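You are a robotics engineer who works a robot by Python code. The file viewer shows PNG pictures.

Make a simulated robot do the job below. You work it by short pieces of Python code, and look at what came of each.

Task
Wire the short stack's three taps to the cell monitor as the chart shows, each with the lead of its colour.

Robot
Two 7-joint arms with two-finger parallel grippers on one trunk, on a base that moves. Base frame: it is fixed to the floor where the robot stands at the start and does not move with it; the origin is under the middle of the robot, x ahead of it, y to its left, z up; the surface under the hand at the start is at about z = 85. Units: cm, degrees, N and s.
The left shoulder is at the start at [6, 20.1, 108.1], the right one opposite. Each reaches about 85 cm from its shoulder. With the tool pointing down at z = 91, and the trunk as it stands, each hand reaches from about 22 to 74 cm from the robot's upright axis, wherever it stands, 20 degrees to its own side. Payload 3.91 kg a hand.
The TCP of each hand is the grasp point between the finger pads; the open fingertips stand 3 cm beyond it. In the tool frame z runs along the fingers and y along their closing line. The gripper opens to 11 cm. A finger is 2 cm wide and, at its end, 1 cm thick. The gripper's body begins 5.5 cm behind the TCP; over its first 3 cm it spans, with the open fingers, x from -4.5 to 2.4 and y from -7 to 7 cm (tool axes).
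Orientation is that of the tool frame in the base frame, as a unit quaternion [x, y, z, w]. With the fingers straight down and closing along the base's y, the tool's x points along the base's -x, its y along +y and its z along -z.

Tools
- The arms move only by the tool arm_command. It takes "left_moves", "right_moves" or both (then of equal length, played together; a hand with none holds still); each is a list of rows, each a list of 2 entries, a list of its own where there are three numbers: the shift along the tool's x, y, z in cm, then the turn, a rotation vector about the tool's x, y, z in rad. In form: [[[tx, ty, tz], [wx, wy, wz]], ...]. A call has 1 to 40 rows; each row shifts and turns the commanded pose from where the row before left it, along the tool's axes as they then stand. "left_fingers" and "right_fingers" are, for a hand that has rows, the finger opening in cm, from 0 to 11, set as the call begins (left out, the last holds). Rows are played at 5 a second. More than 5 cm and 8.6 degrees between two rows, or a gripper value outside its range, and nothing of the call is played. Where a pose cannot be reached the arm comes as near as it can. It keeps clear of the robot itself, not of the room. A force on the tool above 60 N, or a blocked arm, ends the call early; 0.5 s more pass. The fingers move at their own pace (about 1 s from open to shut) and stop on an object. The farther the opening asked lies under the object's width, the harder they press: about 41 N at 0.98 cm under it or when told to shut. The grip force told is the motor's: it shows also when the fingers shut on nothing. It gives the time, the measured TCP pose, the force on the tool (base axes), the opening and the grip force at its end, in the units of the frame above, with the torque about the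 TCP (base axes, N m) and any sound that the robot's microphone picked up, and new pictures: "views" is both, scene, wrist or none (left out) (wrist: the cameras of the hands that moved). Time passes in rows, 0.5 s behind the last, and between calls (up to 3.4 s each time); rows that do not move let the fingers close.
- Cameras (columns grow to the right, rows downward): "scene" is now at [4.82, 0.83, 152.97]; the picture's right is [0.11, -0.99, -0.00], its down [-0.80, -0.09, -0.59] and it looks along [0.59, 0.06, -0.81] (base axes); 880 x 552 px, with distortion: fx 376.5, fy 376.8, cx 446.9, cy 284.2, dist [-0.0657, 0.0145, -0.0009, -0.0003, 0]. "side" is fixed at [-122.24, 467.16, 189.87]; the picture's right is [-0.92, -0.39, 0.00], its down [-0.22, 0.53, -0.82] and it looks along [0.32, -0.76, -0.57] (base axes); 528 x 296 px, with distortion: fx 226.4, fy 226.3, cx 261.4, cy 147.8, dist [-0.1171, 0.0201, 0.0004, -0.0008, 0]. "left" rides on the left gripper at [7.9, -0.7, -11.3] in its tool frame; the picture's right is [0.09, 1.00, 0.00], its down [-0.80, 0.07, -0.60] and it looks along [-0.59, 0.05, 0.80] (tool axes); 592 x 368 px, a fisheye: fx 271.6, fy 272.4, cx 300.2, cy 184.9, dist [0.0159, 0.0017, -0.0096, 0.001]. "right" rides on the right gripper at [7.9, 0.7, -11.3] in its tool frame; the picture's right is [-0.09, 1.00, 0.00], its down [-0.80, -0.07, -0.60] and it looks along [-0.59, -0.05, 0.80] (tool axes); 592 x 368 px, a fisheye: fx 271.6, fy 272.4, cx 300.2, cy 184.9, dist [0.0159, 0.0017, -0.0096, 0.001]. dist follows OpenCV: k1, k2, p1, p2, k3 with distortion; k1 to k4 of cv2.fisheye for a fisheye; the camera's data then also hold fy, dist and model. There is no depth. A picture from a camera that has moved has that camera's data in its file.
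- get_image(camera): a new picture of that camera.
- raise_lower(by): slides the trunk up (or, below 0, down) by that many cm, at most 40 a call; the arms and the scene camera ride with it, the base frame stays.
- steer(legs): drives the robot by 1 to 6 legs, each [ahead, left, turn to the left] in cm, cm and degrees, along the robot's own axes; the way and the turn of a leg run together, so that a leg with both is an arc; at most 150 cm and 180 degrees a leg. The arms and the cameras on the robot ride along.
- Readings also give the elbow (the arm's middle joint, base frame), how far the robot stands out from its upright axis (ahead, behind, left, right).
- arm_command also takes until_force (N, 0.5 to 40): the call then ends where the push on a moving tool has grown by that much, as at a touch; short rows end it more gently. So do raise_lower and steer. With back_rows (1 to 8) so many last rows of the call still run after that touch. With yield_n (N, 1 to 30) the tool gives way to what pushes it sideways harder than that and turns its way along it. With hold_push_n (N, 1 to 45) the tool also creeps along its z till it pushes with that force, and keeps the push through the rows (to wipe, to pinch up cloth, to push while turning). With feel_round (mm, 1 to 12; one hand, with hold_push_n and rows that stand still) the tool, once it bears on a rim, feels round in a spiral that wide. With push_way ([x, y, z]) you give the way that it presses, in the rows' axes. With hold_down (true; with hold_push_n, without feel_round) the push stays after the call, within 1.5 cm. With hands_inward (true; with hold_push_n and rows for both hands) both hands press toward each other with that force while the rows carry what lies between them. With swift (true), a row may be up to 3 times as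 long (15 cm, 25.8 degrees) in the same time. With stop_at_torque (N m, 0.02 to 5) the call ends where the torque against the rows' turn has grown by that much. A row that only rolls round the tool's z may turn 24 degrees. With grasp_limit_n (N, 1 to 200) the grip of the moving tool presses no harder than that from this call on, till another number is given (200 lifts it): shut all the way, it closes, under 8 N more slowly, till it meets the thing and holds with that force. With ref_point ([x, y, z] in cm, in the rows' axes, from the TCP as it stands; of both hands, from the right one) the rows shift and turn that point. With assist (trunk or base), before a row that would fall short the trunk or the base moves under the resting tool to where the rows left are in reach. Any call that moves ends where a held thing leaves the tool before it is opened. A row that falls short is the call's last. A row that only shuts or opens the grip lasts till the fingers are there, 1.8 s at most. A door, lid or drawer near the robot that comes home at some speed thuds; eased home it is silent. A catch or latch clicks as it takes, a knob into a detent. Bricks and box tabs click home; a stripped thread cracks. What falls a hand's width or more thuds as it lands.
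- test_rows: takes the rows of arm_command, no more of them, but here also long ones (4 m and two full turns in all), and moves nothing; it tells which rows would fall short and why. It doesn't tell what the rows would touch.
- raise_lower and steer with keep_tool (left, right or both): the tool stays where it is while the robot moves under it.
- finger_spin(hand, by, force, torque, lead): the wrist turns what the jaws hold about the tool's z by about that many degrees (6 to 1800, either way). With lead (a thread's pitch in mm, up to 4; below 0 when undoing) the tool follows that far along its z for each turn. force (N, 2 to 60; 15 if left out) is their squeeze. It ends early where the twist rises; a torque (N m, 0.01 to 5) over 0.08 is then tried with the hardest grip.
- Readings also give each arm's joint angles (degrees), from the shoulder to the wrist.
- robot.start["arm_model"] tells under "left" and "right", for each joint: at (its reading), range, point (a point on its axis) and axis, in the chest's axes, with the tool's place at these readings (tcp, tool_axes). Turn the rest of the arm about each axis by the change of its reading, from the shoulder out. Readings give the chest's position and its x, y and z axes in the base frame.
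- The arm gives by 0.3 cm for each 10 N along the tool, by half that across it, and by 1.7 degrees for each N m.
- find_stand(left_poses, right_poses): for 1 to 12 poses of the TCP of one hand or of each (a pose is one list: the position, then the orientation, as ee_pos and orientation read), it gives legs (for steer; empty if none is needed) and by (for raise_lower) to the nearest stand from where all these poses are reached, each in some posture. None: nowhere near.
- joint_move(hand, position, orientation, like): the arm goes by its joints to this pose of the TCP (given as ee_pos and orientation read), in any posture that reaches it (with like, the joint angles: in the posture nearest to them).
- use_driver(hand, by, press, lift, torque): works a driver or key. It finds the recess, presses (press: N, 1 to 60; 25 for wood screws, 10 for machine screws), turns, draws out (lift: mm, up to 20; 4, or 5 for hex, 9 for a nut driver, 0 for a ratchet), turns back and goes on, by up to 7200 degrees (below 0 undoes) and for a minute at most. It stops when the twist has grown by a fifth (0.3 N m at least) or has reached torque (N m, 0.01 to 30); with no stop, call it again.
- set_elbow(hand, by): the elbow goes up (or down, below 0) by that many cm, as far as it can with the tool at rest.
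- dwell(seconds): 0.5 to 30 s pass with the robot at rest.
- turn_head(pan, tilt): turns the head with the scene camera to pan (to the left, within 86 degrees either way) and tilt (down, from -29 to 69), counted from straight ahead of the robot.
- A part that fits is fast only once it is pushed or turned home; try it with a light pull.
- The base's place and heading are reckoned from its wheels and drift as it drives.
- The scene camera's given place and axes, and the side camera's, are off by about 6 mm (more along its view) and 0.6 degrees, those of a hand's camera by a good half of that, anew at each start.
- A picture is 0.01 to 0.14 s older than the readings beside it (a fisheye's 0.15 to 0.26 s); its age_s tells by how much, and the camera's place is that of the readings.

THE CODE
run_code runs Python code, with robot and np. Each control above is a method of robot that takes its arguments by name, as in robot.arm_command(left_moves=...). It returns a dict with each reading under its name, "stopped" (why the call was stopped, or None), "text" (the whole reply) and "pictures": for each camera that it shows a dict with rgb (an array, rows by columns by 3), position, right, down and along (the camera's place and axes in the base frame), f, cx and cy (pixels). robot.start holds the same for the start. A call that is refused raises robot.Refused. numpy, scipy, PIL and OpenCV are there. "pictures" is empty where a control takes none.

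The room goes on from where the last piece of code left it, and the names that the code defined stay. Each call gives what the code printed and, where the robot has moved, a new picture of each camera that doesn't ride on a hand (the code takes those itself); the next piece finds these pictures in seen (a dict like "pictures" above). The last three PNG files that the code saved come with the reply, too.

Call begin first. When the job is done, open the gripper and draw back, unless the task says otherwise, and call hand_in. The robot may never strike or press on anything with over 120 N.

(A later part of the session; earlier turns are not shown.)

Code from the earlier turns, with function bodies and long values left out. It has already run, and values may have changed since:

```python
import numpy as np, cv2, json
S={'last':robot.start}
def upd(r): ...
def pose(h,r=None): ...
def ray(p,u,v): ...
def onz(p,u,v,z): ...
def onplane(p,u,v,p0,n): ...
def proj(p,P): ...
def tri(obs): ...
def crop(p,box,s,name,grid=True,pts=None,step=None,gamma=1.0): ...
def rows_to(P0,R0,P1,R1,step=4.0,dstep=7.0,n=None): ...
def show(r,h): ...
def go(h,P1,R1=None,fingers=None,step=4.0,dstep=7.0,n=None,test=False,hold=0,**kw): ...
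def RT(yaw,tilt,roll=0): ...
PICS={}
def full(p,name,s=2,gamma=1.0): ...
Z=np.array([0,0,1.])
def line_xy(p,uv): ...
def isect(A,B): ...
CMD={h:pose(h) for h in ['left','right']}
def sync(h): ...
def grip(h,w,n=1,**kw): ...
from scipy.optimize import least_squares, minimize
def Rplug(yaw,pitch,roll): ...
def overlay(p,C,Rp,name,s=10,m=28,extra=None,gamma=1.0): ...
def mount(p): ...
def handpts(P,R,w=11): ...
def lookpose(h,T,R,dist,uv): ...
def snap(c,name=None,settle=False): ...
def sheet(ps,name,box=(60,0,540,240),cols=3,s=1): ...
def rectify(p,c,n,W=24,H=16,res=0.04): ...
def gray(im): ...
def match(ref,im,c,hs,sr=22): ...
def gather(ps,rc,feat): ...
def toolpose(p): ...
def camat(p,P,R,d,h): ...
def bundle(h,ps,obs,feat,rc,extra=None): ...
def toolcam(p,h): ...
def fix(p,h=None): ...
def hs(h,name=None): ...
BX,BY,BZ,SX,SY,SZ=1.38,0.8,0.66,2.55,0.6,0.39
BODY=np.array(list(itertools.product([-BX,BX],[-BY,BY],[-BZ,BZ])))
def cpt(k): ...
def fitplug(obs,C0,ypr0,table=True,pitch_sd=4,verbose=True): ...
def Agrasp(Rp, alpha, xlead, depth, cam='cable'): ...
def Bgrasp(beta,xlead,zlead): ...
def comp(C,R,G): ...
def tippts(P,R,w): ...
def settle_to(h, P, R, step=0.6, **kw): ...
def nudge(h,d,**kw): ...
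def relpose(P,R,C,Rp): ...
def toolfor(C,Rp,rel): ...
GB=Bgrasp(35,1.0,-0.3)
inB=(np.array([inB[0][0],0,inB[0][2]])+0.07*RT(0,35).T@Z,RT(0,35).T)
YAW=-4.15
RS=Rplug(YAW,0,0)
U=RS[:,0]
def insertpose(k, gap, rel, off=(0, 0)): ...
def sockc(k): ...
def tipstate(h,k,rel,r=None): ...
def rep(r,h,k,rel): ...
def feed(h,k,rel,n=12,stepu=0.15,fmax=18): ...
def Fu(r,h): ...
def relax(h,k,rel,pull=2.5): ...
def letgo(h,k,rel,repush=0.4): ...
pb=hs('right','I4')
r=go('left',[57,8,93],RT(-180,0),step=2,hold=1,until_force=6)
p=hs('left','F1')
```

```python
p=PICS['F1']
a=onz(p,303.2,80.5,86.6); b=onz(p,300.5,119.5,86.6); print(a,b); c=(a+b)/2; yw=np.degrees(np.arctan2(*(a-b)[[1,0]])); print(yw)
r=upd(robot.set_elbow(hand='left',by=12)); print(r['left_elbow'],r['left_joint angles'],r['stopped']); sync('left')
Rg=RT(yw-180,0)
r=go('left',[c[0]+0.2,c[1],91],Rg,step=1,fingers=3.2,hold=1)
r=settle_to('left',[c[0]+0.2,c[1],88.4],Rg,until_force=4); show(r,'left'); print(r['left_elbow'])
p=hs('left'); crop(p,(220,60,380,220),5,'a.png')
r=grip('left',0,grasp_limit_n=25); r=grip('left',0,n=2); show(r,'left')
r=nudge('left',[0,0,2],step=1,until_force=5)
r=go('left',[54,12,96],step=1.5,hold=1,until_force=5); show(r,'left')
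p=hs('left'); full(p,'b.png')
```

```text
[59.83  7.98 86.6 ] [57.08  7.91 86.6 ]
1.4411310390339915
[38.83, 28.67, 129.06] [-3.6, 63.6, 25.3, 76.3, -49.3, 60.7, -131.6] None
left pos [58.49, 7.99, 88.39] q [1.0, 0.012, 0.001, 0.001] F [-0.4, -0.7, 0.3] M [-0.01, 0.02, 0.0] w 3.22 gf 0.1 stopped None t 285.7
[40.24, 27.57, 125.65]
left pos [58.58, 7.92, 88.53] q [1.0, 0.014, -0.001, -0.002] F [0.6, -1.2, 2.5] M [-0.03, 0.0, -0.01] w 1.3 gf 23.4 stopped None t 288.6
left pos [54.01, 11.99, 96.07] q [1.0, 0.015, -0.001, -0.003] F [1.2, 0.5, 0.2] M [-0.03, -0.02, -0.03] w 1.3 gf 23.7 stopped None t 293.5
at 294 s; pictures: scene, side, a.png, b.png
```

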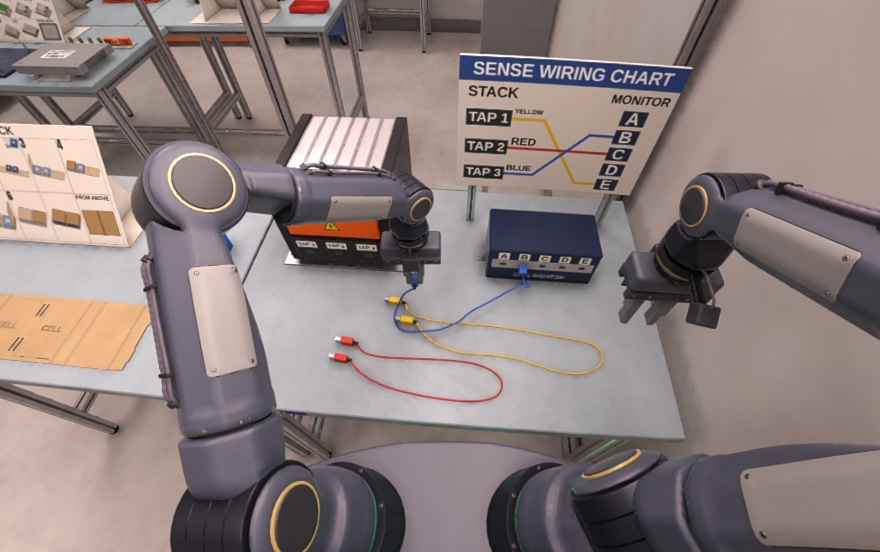

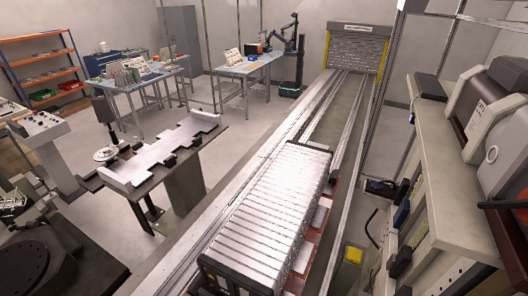

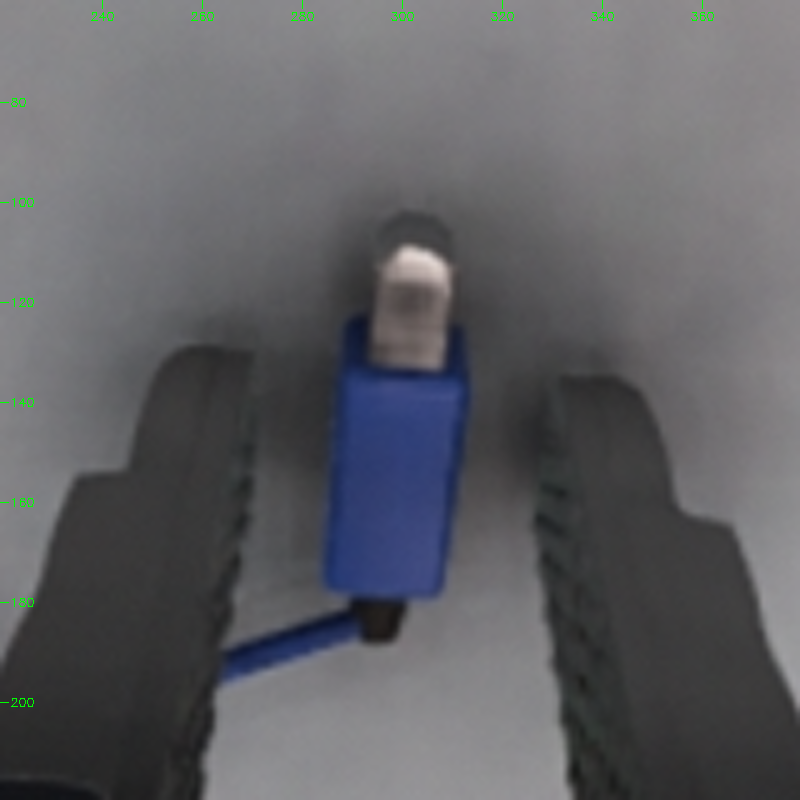

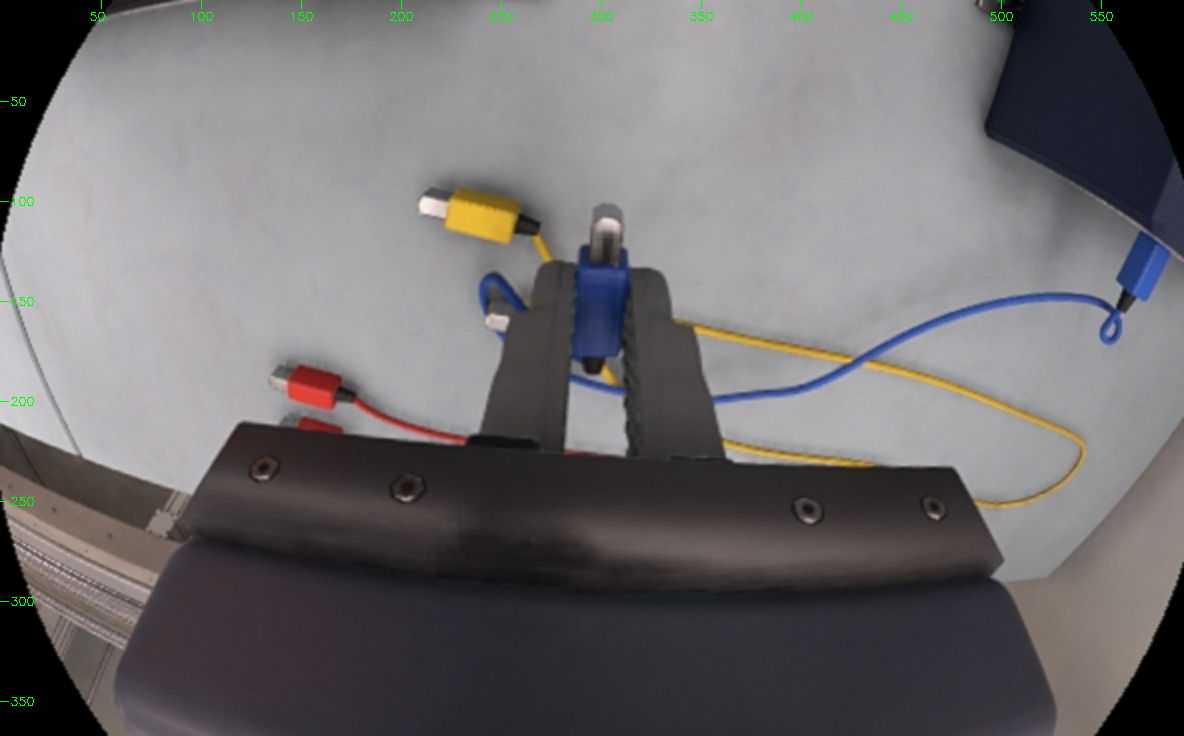

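```python
r=go('left',[49,24,93],step=1.5,until_force=4); show(r,'left')
r=go('left',[48,22,102],step=1.5,until_force=4)
r=go('left',[46,10,114],step=2,hold=2,until_force=4); show(r,'left')
ims=[snap('scene')]
for yw in [-90,0,90,160]:
    t=go('left',[46,10,114],RT(yw,0),test=True)['text']
    if 'every row' not in t: print(yw,t); break
    r=go('left',[46,10,114],RT(yw,0),hold=2); print(yw,r['left_joint angles'],r['left_contact_force'],r['stopped'])
    ims.append(snap('scene'))
sheet(ims,'a.png',box=(340,180,580,380),cols=3,s=2)
```

```text
left pos [49.01, 24.01, 93.13] q [1.0, 0.014, -0.002, -0.003] F [0.3, -0.7, 0.2] M [-0.01, 0.01, -0.03] w 1.3 gf 23.7 stopped None t 299.7
left pos [45.89, 9.88, 113.99] q [1.0, 0.015, -0.001, -0.003] F [-0.5, 0.2, -0.3] M [0.03, -0.04, -0.01] w 1.3 gf 24.1 stopped None t 311.3
-90 [-17.4, 29.4, 17.4, 92.2, -26.4, 73.3, -46.0] [0.6, 0.5, -0.3] None
0 [-30.2, 28.2, -0.4, 92.5, -18.3, 70.6, 37.4] [0.5, 0.5, -1.1] None
90 [-42.2, 29.3, -17.0, 92.5, -10.5, 68.9, 120.9] [0.7, -0.4, 0.4] None
160 [-65.2, 38.0, -52.4, 92.8, 10.7, 68.5, 173.0] [-0.2, -0.2, -0.5] None
at 324 s; pictures: scene, side, a.png
```

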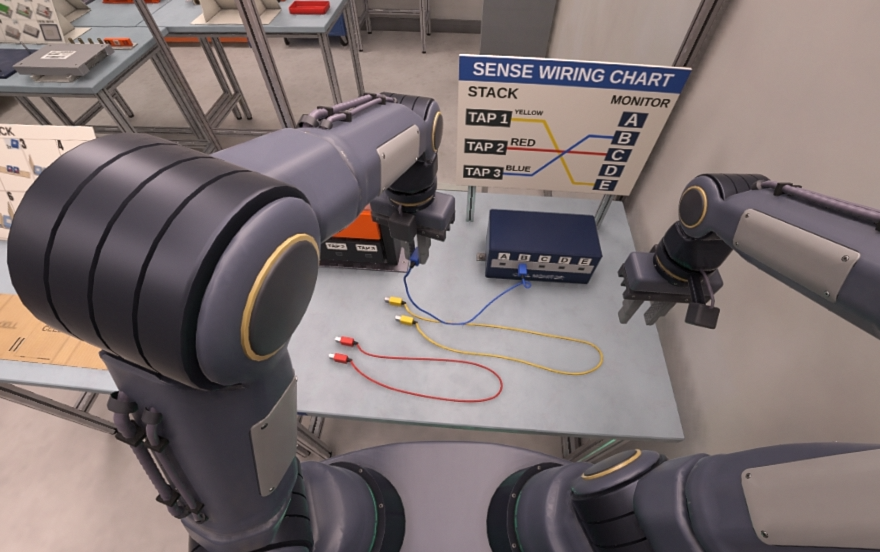

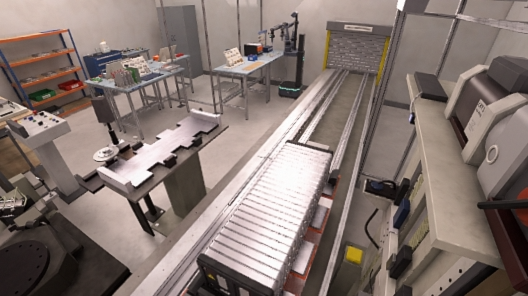

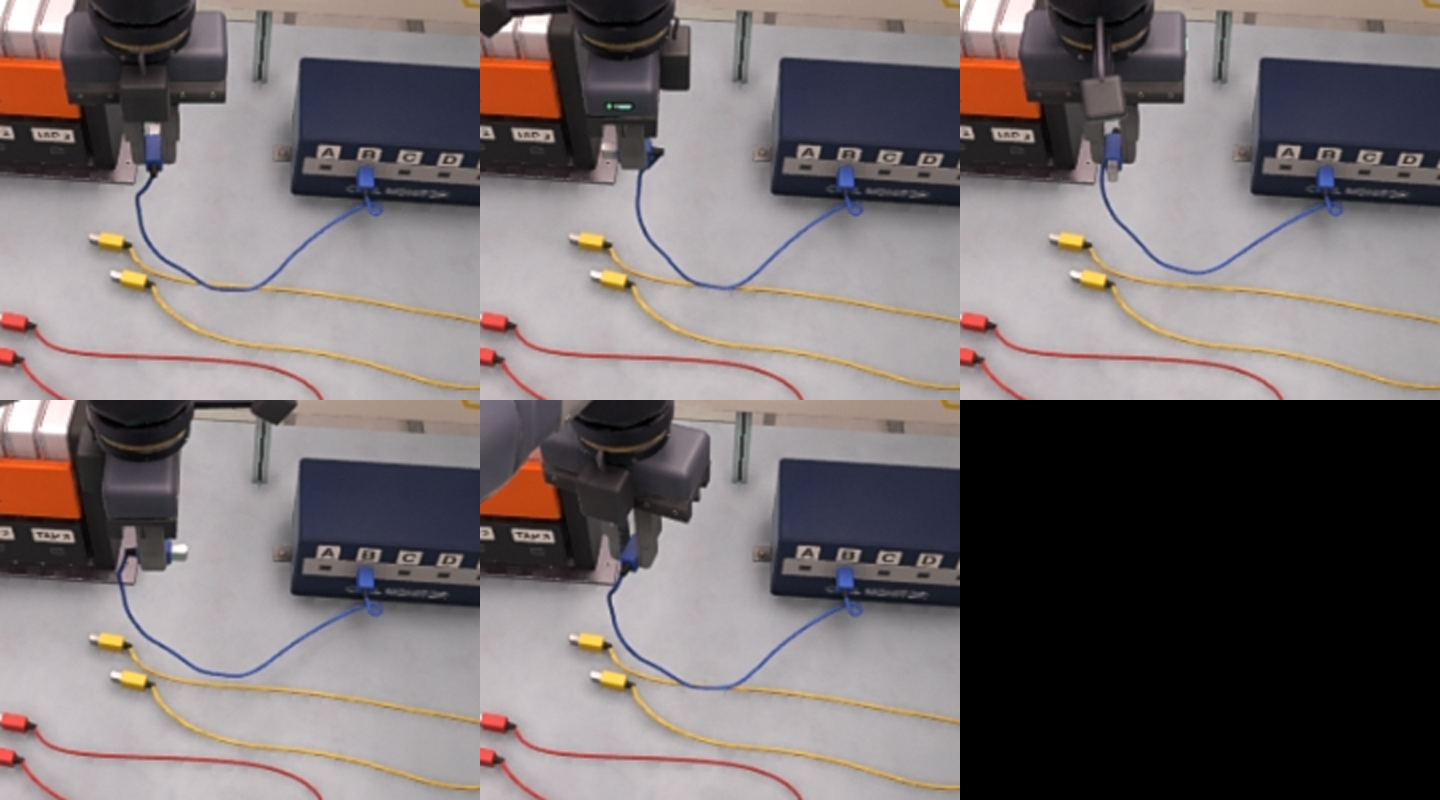

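```python
r=go('left',[48,10,112],RT(135,0))
r=go('left',[54,7,96],RT(135,0),step=2,until_force=5); show(r,'left'); print(r['left_elbow'],r['left_joint angles'])
r=go('left',[54,7,89.5],RT(135,0),step=1.2,until_force=5)
r=settle_to('left',[54,7,88.45],RT(135,0),step=0.2,until_force=3); show(r,'left')
r=grip('left',3.4,n=3)
r=nudge('left',[0,0,4],step=1.2,hold=1)
p=hs('left','F2'); crop(p,(200,20,400,200),5,'a.png')
r=go('left',[48,14,108],RT(100,0))
r=go('left',[42,28,112],RT(0,0)); print(r['left_elbow'],r['left_joint angles'])
```

```text
left pos [53.92, 7.02, 96.17] q [0.925, -0.381, -0.003, -0.003] F [-0.6, -0.7, -0.5] M [0.0, 0.01, 0.0] w 1.3 gf 24.0 stopped None t 332.7
[29.79, 10.48, 136.19] [-45.3, 62.8, -38.9, 82.8, 19.6, 51.3, 143.7]
left pos [53.89, 6.95, 88.53] q [0.923, -0.385, 0.002, 0.0] F [0.2, 0.0, -0.5] M [-0.03, 0.03, 0.0] w 1.3 gf 24.2 stopped stopped in row 8 (left hand): the force on the tool changed by as much as was asked; the commanded pose now lies on the row's line, as far along as the tool got t 338.5
[14.94, 33.18, 146.57] [-28.6, 11.8, -25.3, 108.4, -16.9, 63.2, 11.3]
at 347 s; pictures: scene, side, a.png
```

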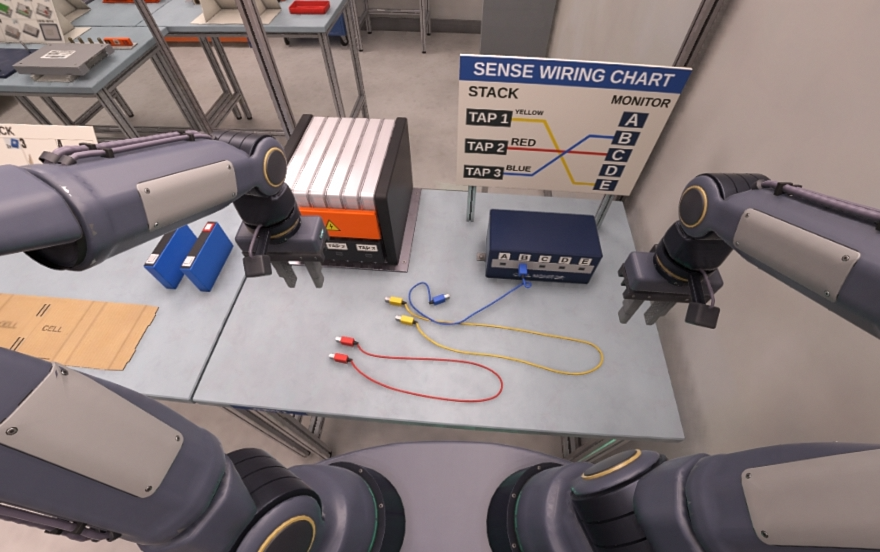

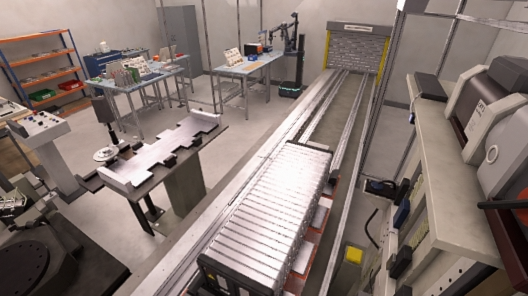

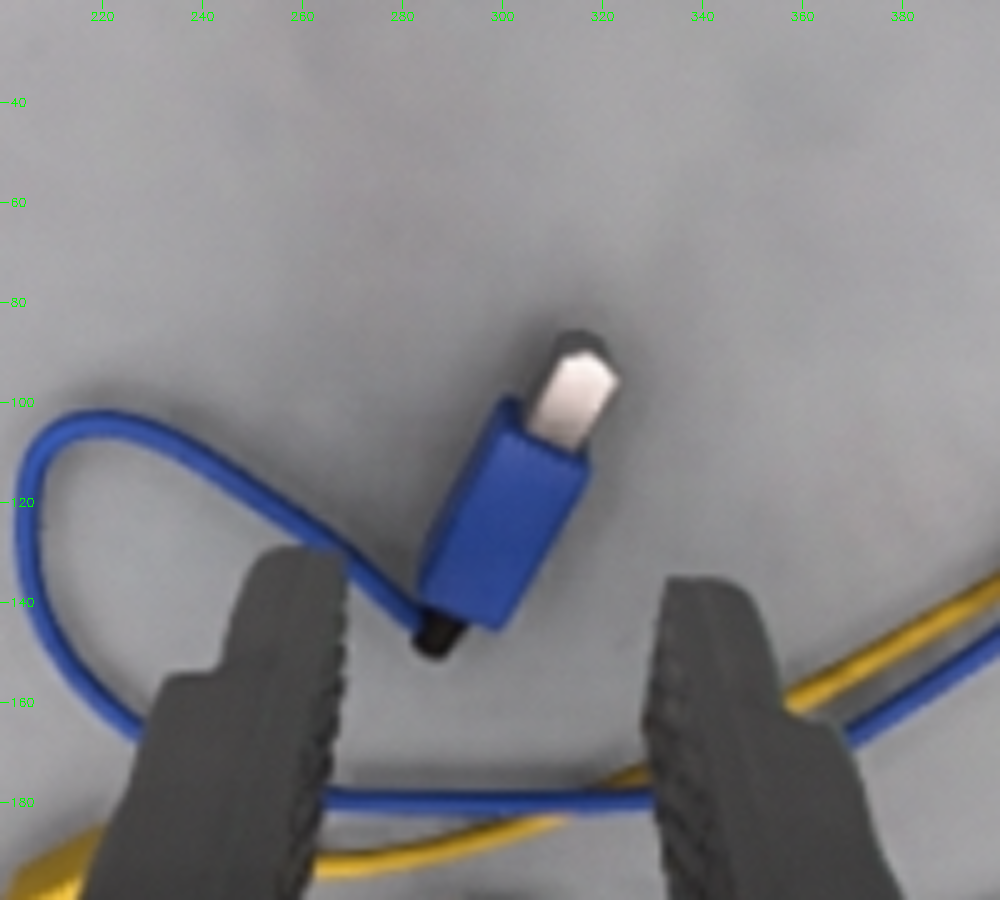

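```python
def colmask(p,col):
    a=p['rgb'].astype(np.float32); R_,G_,B_=a[...,0],a[...,1],a[...,2]; s=a.sum(2)+30
    m={'blue':(B_-(R_+G_)/2)/s,'red':(R_-(G_+B_)/2)/s,'yellow':((R_+G_)/2-B_)/s}[col]
    lo,hi={'blue':(0.06,0.16),'red':(0.08,0.22),'yellow':(0.07,0.19)}[col]
    return np.clip((m-lo)/(hi-lo),0,1)
RB_=np.array([[sx*(BX-(0.09 if k!=0 else -0.02)),sy*(BY-(0.09 if k!=1 else -0.01)),sz*(BZ-(0.09 if k!=2 else -0.01))] for sx in(-1,1) for sy in(-1,1) for sz in(-1,1) for k in range(3)])
def autofit(ps,col,C0,ypr0,freeroll=True):
    data=[]
    for p in ps:
        c=proj(p,C0)[0]; x0,y0=max(0,int(c[0]-45)),max(0,int(c[1]-45))
        m=colmask(p,col)[y0:y0+90,x0:x0+90]
        mb=cv2.morphologyEx((m>0.5).astype(np.uint8),cv2.MORPH_OPEN,cv2.getStructuringElement(cv2.MORPH_ELLIPSE,(9,9)))
        n,lab,st,cen=cv2.connectedComponentsWithStats(mb)
        i=1+np.argmin(np.linalg.norm(cen[1:]+[x0,y0]-c,axis=1))
        m=m*cv2.dilate((lab==i).astype(np.uint8),np.ones((5,5),np.uint8))
        Y,X=np.mgrid[y0:y0+m.shape[0],x0:x0+m.shape[1]]
        data.append((p,m,np.stack([X,Y],-1).astype(float),cen[i]+[x0,y0]))
    Cs=onz(data[0][0],*data[0][3],85.8)
    def mk(x):
        R=Rplug(x[2],0,x[3]); return np.array([x[0],x[1],85-(BODY@R.T)[:,2].min()]),R
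    def res(x):
        C,R=mk(x); out=[]
        for p,m,G,_ in data:
            q=proj(p,C+RB_@R.T); hi=cv2.convexHull(q.astype(np.float32),returnPoints=False)[:,0]; H=q[hi]
            e=np.roll(H,-1,0)-H; n=np.stack([e[:,1],-e[:,0]],1); n/=np.linalg.norm(n,axis=1)[:,None]+1e-9
            n*=np.sign(((H-H.mean(0))*n).sum(1))[:,None]
            d=(G@n.T-(H*n).sum(1)).max(-1)
            out.append((1/(1+np.exp(np.clip(d/0.6,-30,30)))-m).ravel())
        return np.r_[np.concatenate(out),(x[3]-ypr0[2])/(8 if freeroll else 0.1)]
    s=least_squares(res,[Cs[0],Cs[1],ypr0[0],ypr0[2]],diff_step=1e-4,x_scale=[.1,.1,3,5])
    C,R=mk(s.x); print('autofit',C,s.x[2:],'cost',round(s.cost,1)); return C,R,s.x[2:]
C,Rp,yr=autofit([PICS['F2']],'blue',np.array([53.7,7,85.8]),[-68,0,90]); overlay(PICS['F2'],C,Rp,'a.png',s=8,m=20)
def hover(h,C,yaw,dz=6.2):
    n=np.array([np.cos(np.radians(yaw)),np.sin(np.radians(yaw)),0])
    P=np.array([C[0],C[1],85.8])+1.5*n+dz*Z; R=RT(yaw,-3)
    return P,R
P,R=hover('right',C,yr[0]); sync('right')
print(go('right',P,R,test=True)['text'])
r=go('right',[48,-4,108],RT(-40,0),fingers=4)
r=go('right',P+6*Z,R); r=go('right',P,R,step=1.5,hold=1,until_force=5); show(r,'right'); print(r['right_elbow'],r['right_joint angles'])
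p=hs('right','F3')
C,Rp,yr=autofit([p,PICS['F2']],'blue',C,[yr[0],0,90]); overlay(p,C,Rp,'b.png',s=8,m=30)
```

```text
autofit [53.71  7.23 85.81] [-67.37  89.37] cost 30.7
every row is in reach
right pos [54.43, 5.88, 92.02] q [0.554, 0.832, 0.013, -0.021] F [-0.4, 0.1, 0.3] M [0.03, 0.02, -0.01] w 3.99 gf 0.1 stopped None t 352.7
[39.7, -18.79, 127.19] [-2.0, 67.1, 32.4, 79.4, -55.4, 60.8, 124.0]
autofit [53.87  7.06 85.87] [-67.31  83.96] cost 106.3
at 353 s; pictures: scene, side, a.png, b.png
```

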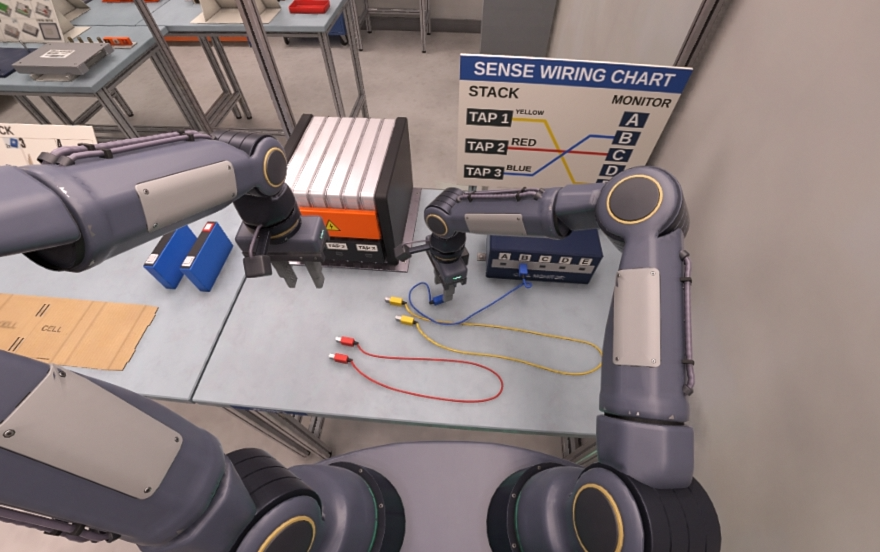

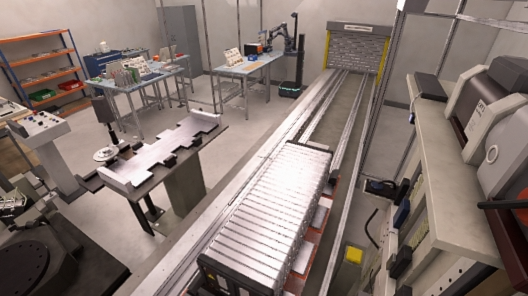

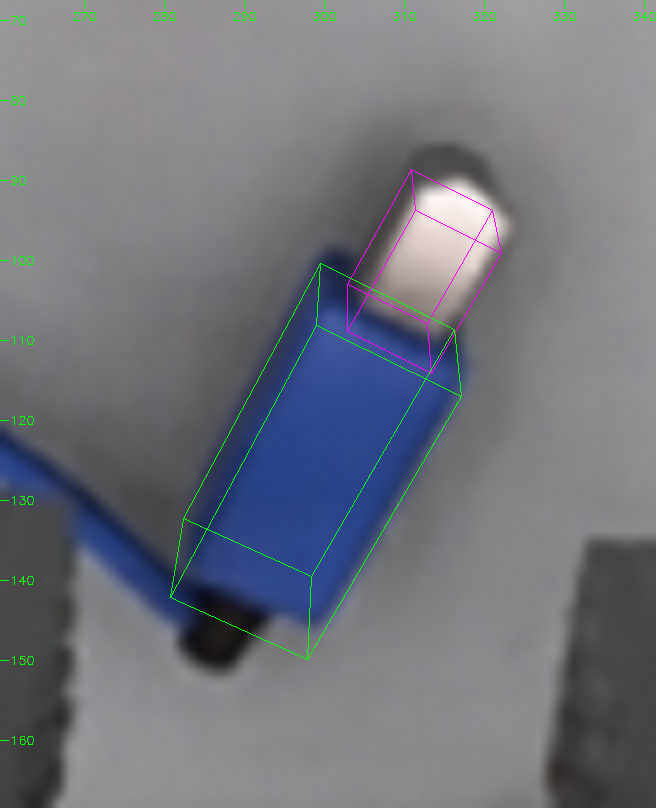

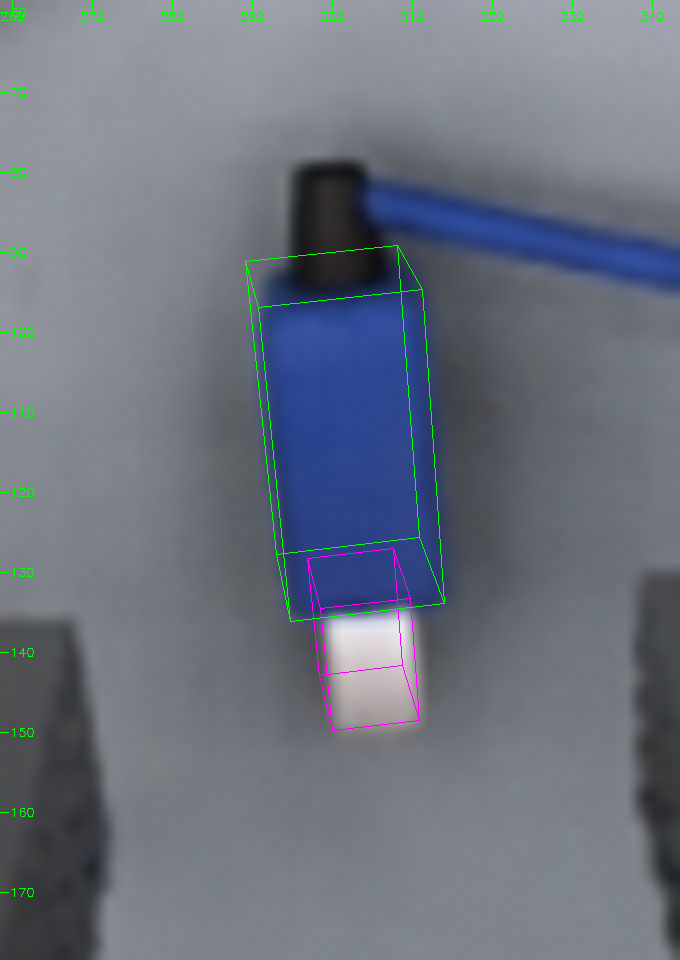

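```python
def fitup(obs,C0,yaw0,roll_sd=1.0,roll0=90):
    def mk(x):
        R=Rplug(x[2],0,x[3]); return np.array([x[0],x[1],85-(BODY@R.T)[:,2].min()]),R
    def res(x):
        C,R=mk(x); out=[]
        for p,k,uv in obs: out+=list(proj(p,C+R@cpt(k))[0]-uv)
        return np.r_[out,(x[3]-roll0)/roll_sd]
    s=least_squares(res,[C0[0],C0[1],yaw0,roll0]); C,R=mk(s.x); print('fit',C,s.x[2:],'rms',np.sqrt(np.mean(s.fun**2)).round(2)); return C,R,s.x[2:]
p=PICS['F3']
C,Rp,yr=fitup([(p,'b+++',(294.8,136)),(p,'b++-',(314.7,134)),(p,'b-++',(290.8,97.5)),(p,'b-+-',(312,96)),(p,'s+++',(300,150)),(p,'s++-',(311.5,149))],C,yr[0])
def pick_shell1(h,C,Rp,depth=0.45,cam='cable'):
    GA=Agrasp(Rp,3,1.6,depth,cam); PA,RA=comp(C,Rp,GA); print('low',tippts(PA,RA,1.9)[:,2].min().round(2))
    r=go(h,PA-2.2*RA[:,2],RA,fingers=1.9,step=1.2,hold=3)
    r=settle_to(h,PA,RA,until_force=4); show(r,h)
    p=hs(h); print('err',Rp.T@(p['tool'][0]-PA)); overlay(p,C,Rp,'a.png',m=30,s=8)
    return PA,RA,p
def pick_shell2(h,C,Rp,PA,RA,p,corr=(0,0,0)):
    r=nudge(h,PA-p['tool'][0]+Rp@np.array(corr,float),step=0.1,hold=1,until_force=4)
    r=grip(h,0,grasp_limit_n=30); r=grip(h,0,n=2); show(r,h)
    r=nudge(h,[0,0,3],step=1,hold=1,until_force=5); show(r,h)
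    p=hs(h); rel=relpose(PA,RA,C,Rp); overlay(p,*comp(*p['tool'],rel),'b.png',m=30,s=8)
    return rel,p
PA,RA,p=pick_shell1('right',C,Rp)
```

```text
fit [53.98  7.05 85.8 ] [-67.47  89.96] rms 0.34
low 85.25
right pos [55.03, 4.52, 88.21] q [0.558, 0.829, 0.015, -0.025] F [0.2, 0.0, -0.4] M [0.02, 0.01, 0.01] w 1.87 gf 0.0 stopped None t 356.3
err [ 0.06 -0.05  0.04]
at 357 s; pictures: scene, side, a.png
```

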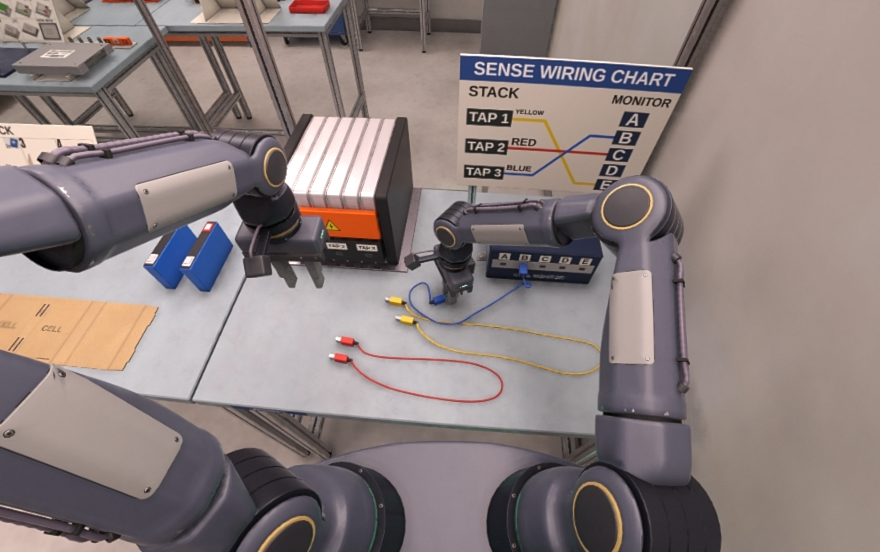

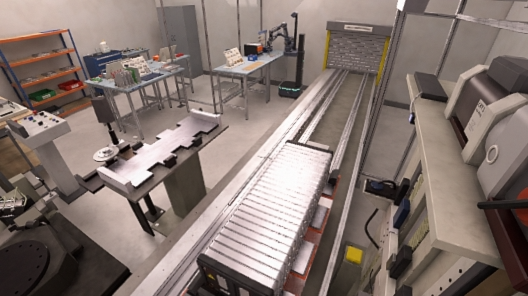

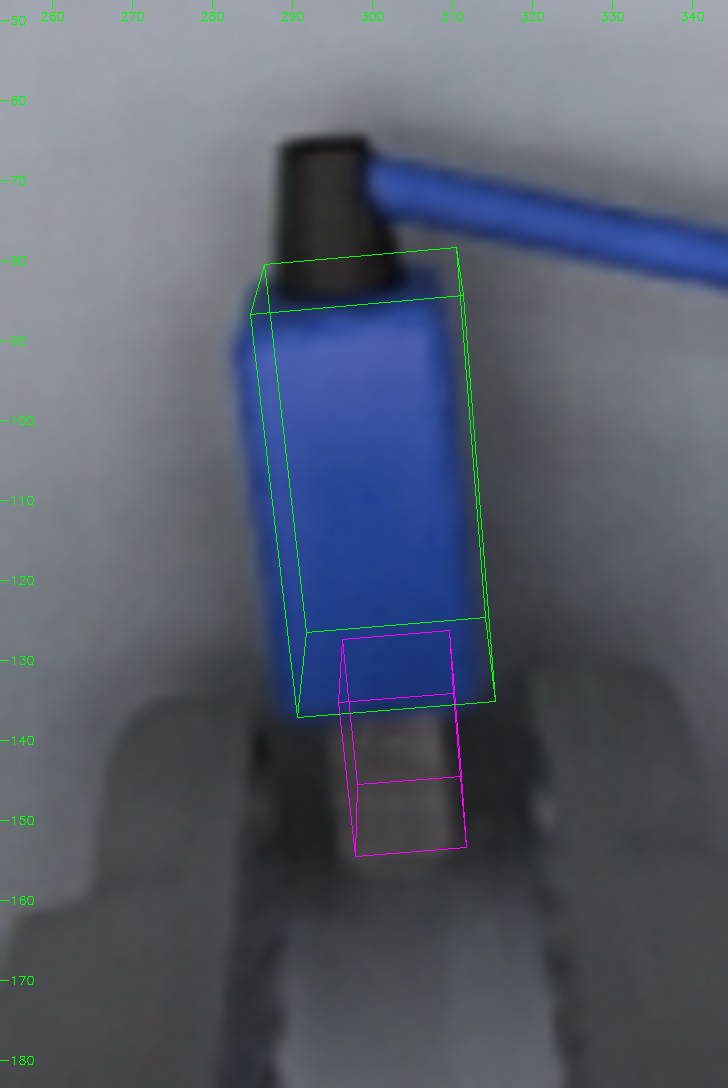

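```python
inA,p=pick_shell2('right',C,Rp,PA,RA,p,corr=(0.12,0,0.08))
FLIP=np.diag([1.,-1,-1])
def flip(rel): return rel[0],rel[1]@FLIP
def present(A,inA,CT,via=None):
    # returns rel in the frame whose +z faces the taker
    rel=inA if A=='left' else flip(inA)
    RTp=Rplug(YAW,0,45 if A=='left' else -45)
    P,R=toolfor(np.array(CT,float),RTp,rel)
    t=go(A,P,R,test=True)['text']; print(t)
    assert 'every row' in t
    if via is not None: go(A,via,step=2)
    r=go(A,P,R,step=2,hold=2); show(r,A); print(r[A+'_joint angles'],r[A+'_elbow'])
    return rel
def approach(A,B,rel):
    pa=hs(A); Cn,Rn=comp(*pa['tool'],rel); PB,RB=comp(Cn,Rn,GB)
    pre=PB+3.5*Rn[:,2]-1.5*Rn[:,0]; sync(B)
    t=go(B,pre+4*Rn[:,2],RB,test=True)['text']; print(t); assert 'every row' in t
    r=go(B,pre+4*Rn[:,2],RB,fingers=3.4,step=2.5)
    r=go(B,pre,RB,step=1.5,hold=2,until_force=5); show(r,B); print(r[B+'_joint angles'],r[B+'_elbow'])
    pa=hs(A); pb=hs(B); Cn,Rn=comp(*pa['tool'],rel)
    overlay(pb,Cn,Rn,'a.png',m=35,s=9); full(pb,'c.png')
    return Cn,Rn,pa,pb
GB=Bgrasp(35,0.9,-0.3)
```

```text
right pos [55.07, 4.33, 88.37] q [0.557, 0.83, 0.017, -0.022] F [-0.3, 0.6, 0.8] M [0.01, 0.01, -0.03] w 0.7 gf 29.8 stopped None t 359.3
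right pos [55.2, 4.5, 91.42] q [0.557, 0.83, 0.016, -0.022] F [0.4, 0.6, 0.3] M [0.07, 0.03, -0.01] w 0.7 gf 29.2 stopped None t 360.9
at 361 s; pictures: scene, side, b.png
```

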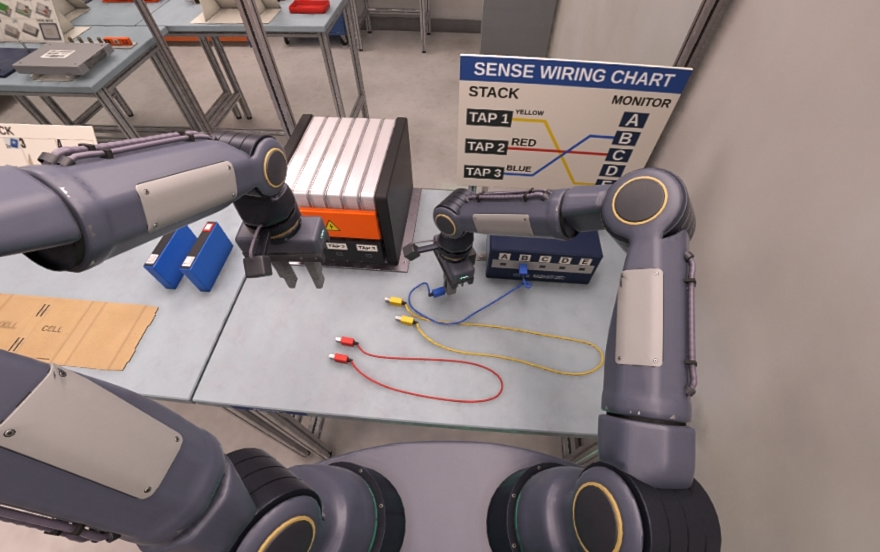

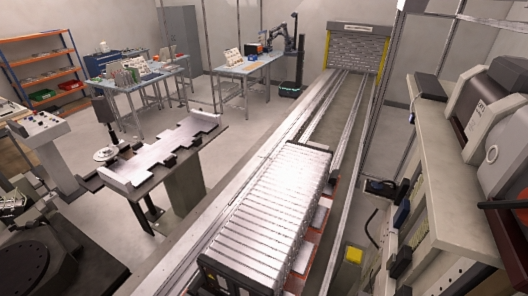

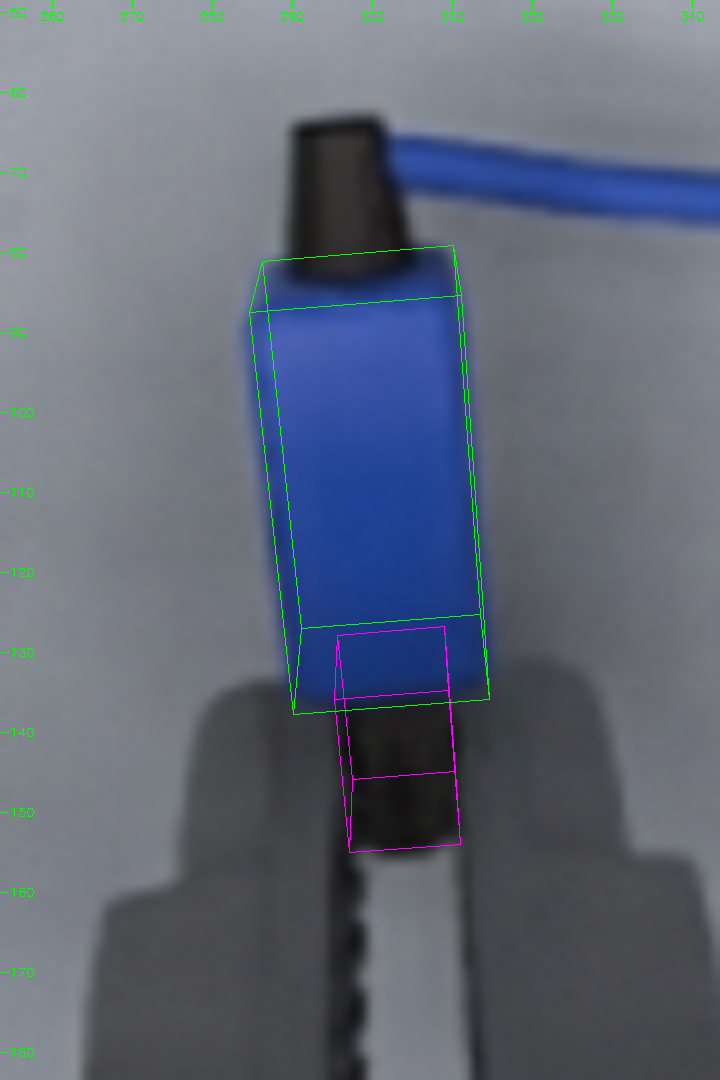

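```python
assert 0.55<S['last']['right_grip_width']<0.9
sync('right')
relA=present('right',inA,[46,8,100],via=pose('right')[0]+[-3,0,7])
Cn,Rn,pa,pb=approach('right','left',relA)
```

```text
every row is in reach
right pos [48.41, 5.92, 101.56] q [0.021, 0.923, 0.384, -0.011] F [-0.3, 0.3, -0.6] M [-0.02, -0.01, -0.06] w 0.7 gf 29.6 stopped None t 365.5
[34.9, 67.1, 67.7, 104.1, -53.4, 43.4, 52.5] [34.54, -36.3, 120.55]
every row is in reach
left pos [43.06, 11.84, 103.43] q [-0.083, 0.885, -0.376, 0.261] F [0.1, -0.5, -0.6] M [-0.01, 0.0, 0.05] w 3.39 gf 0.1 stopped None t 370.7
[-3.2, 25.1, -0.4, 137.9, 129.3, 27.9, -118.9] [22.7, 35.07, 142.92]
at 372 s; pictures: scene, side, a.png, c.png
```

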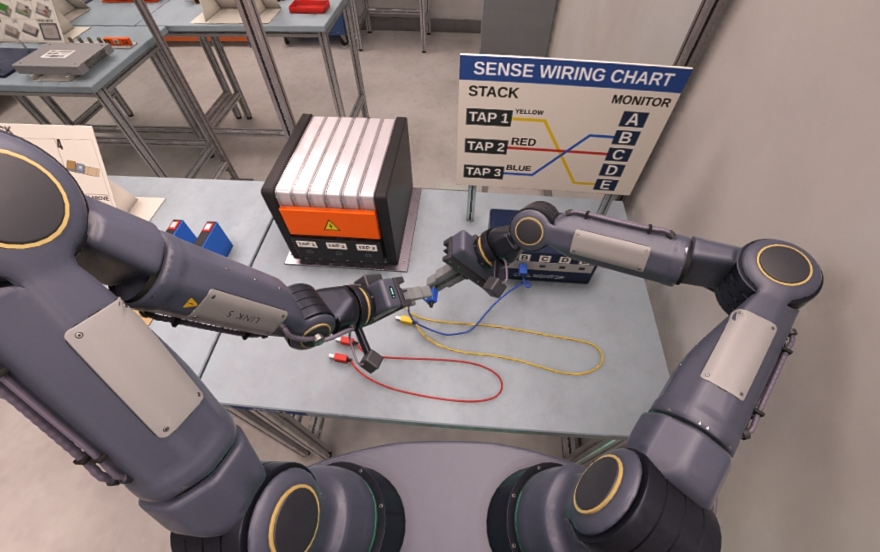

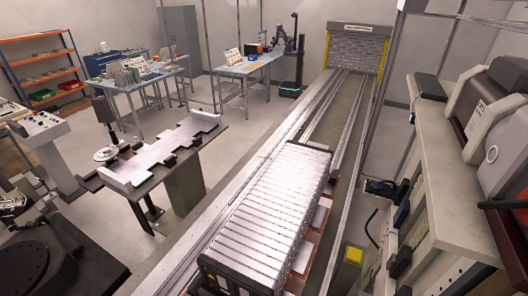

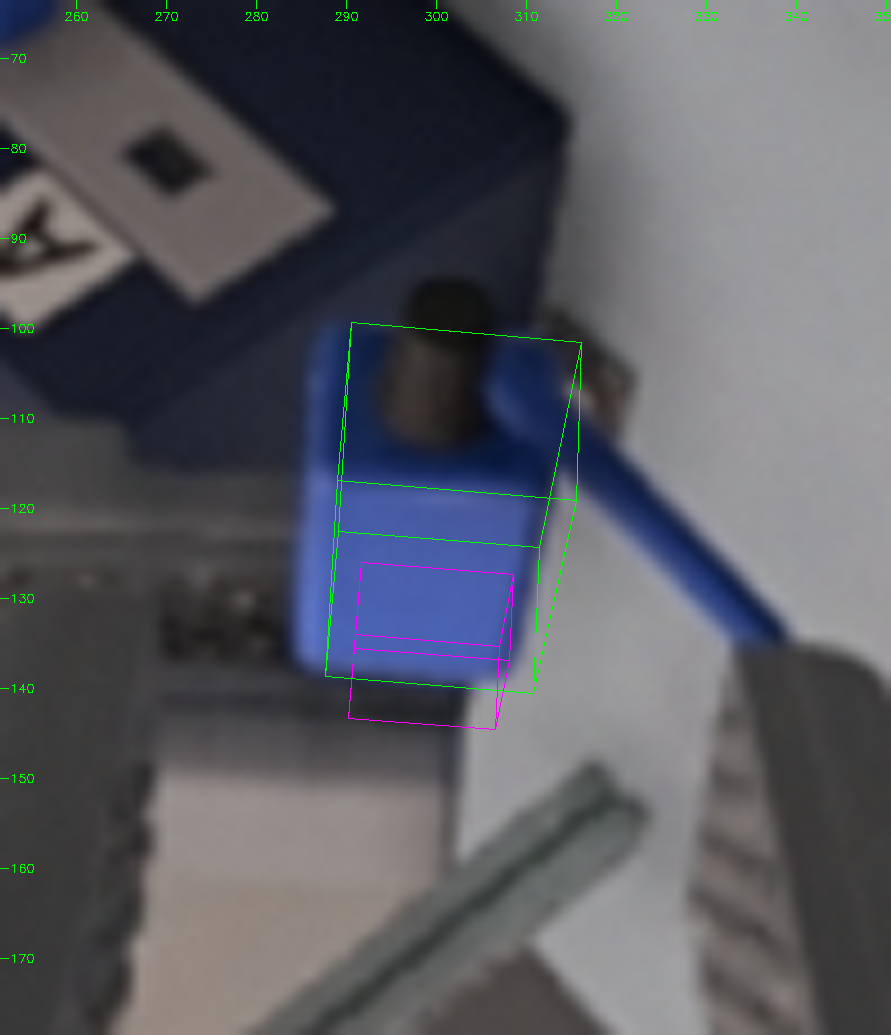

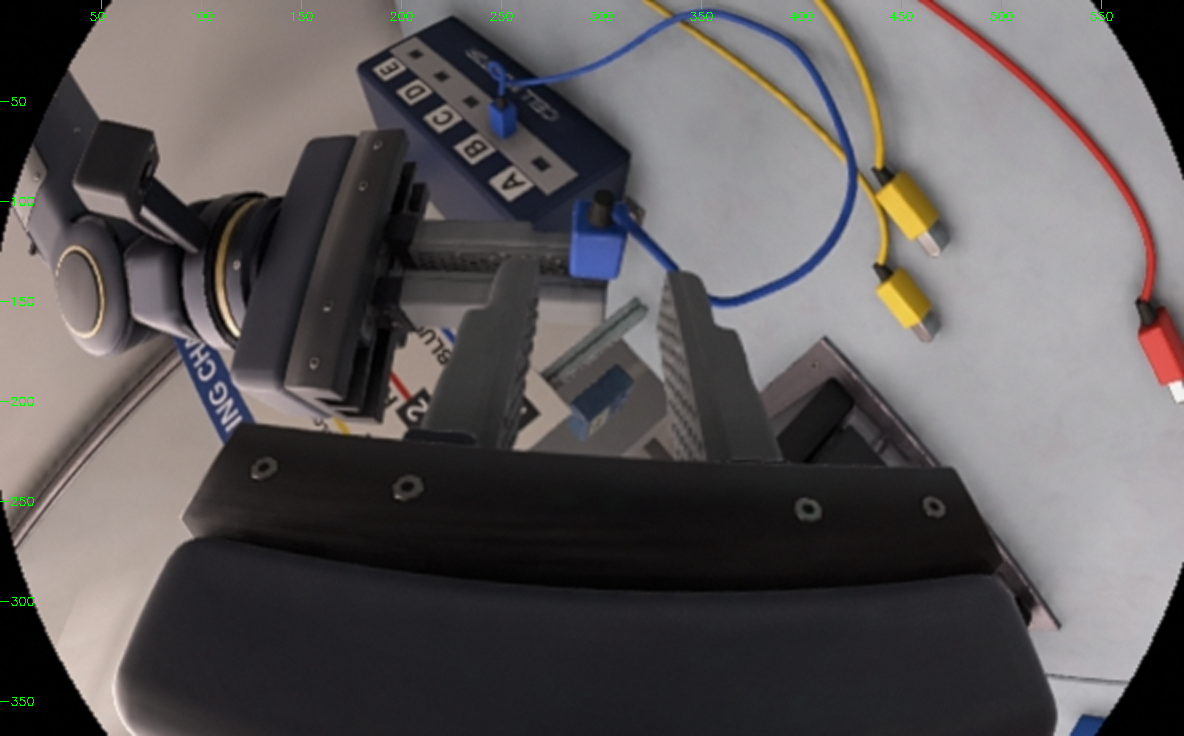

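```python
def both(d,step=1.5):
    d=np.array(d,float); a={}
    for h in ['left','right']:
        P,R=CMD[h]; a[h+'_moves']=rows_to(P,R,P+d,R,step)+[[[0,0,0],[0,0,0]]]*2
    t=robot.test_rows(**a)['text']; print(t); assert 'every row' in t
    r=upd(robot.arm_command(**a))
    for h in ['left','right']: CMD[h]=(CMD[h][0]+d,CMD[h][1]); show(r,h)
    return r
r=both([2,0,13])
pa=hs('right'); pb=hs('left'); Cn,Rn=comp(*pa['tool'],relA)
overlay(pb,Cn,Rn,'a.png',m=35,s=9); full(pb,'b.png'); full(pa,'c.png')
```

```text
every row is in reach
left pos [45.1, 11.56, 116.27] q [-0.084, 0.886, -0.374, 0.261] F [-0.4, 0.3, -0.3] M [0.02, 0.0, 0.01] w 3.39 gf 0.1 stopped None t 374.1
right pos [50.52, 6.2, 114.52] q [0.023, 0.923, 0.385, -0.012] F [-0.5, -0.1, 0.3] M [0.01, 0.04, 0.01] w 0.7 gf 29.3 stopped None t 374.1
at 375 s; pictures: scene, side, a.png, b.png, c.png
```

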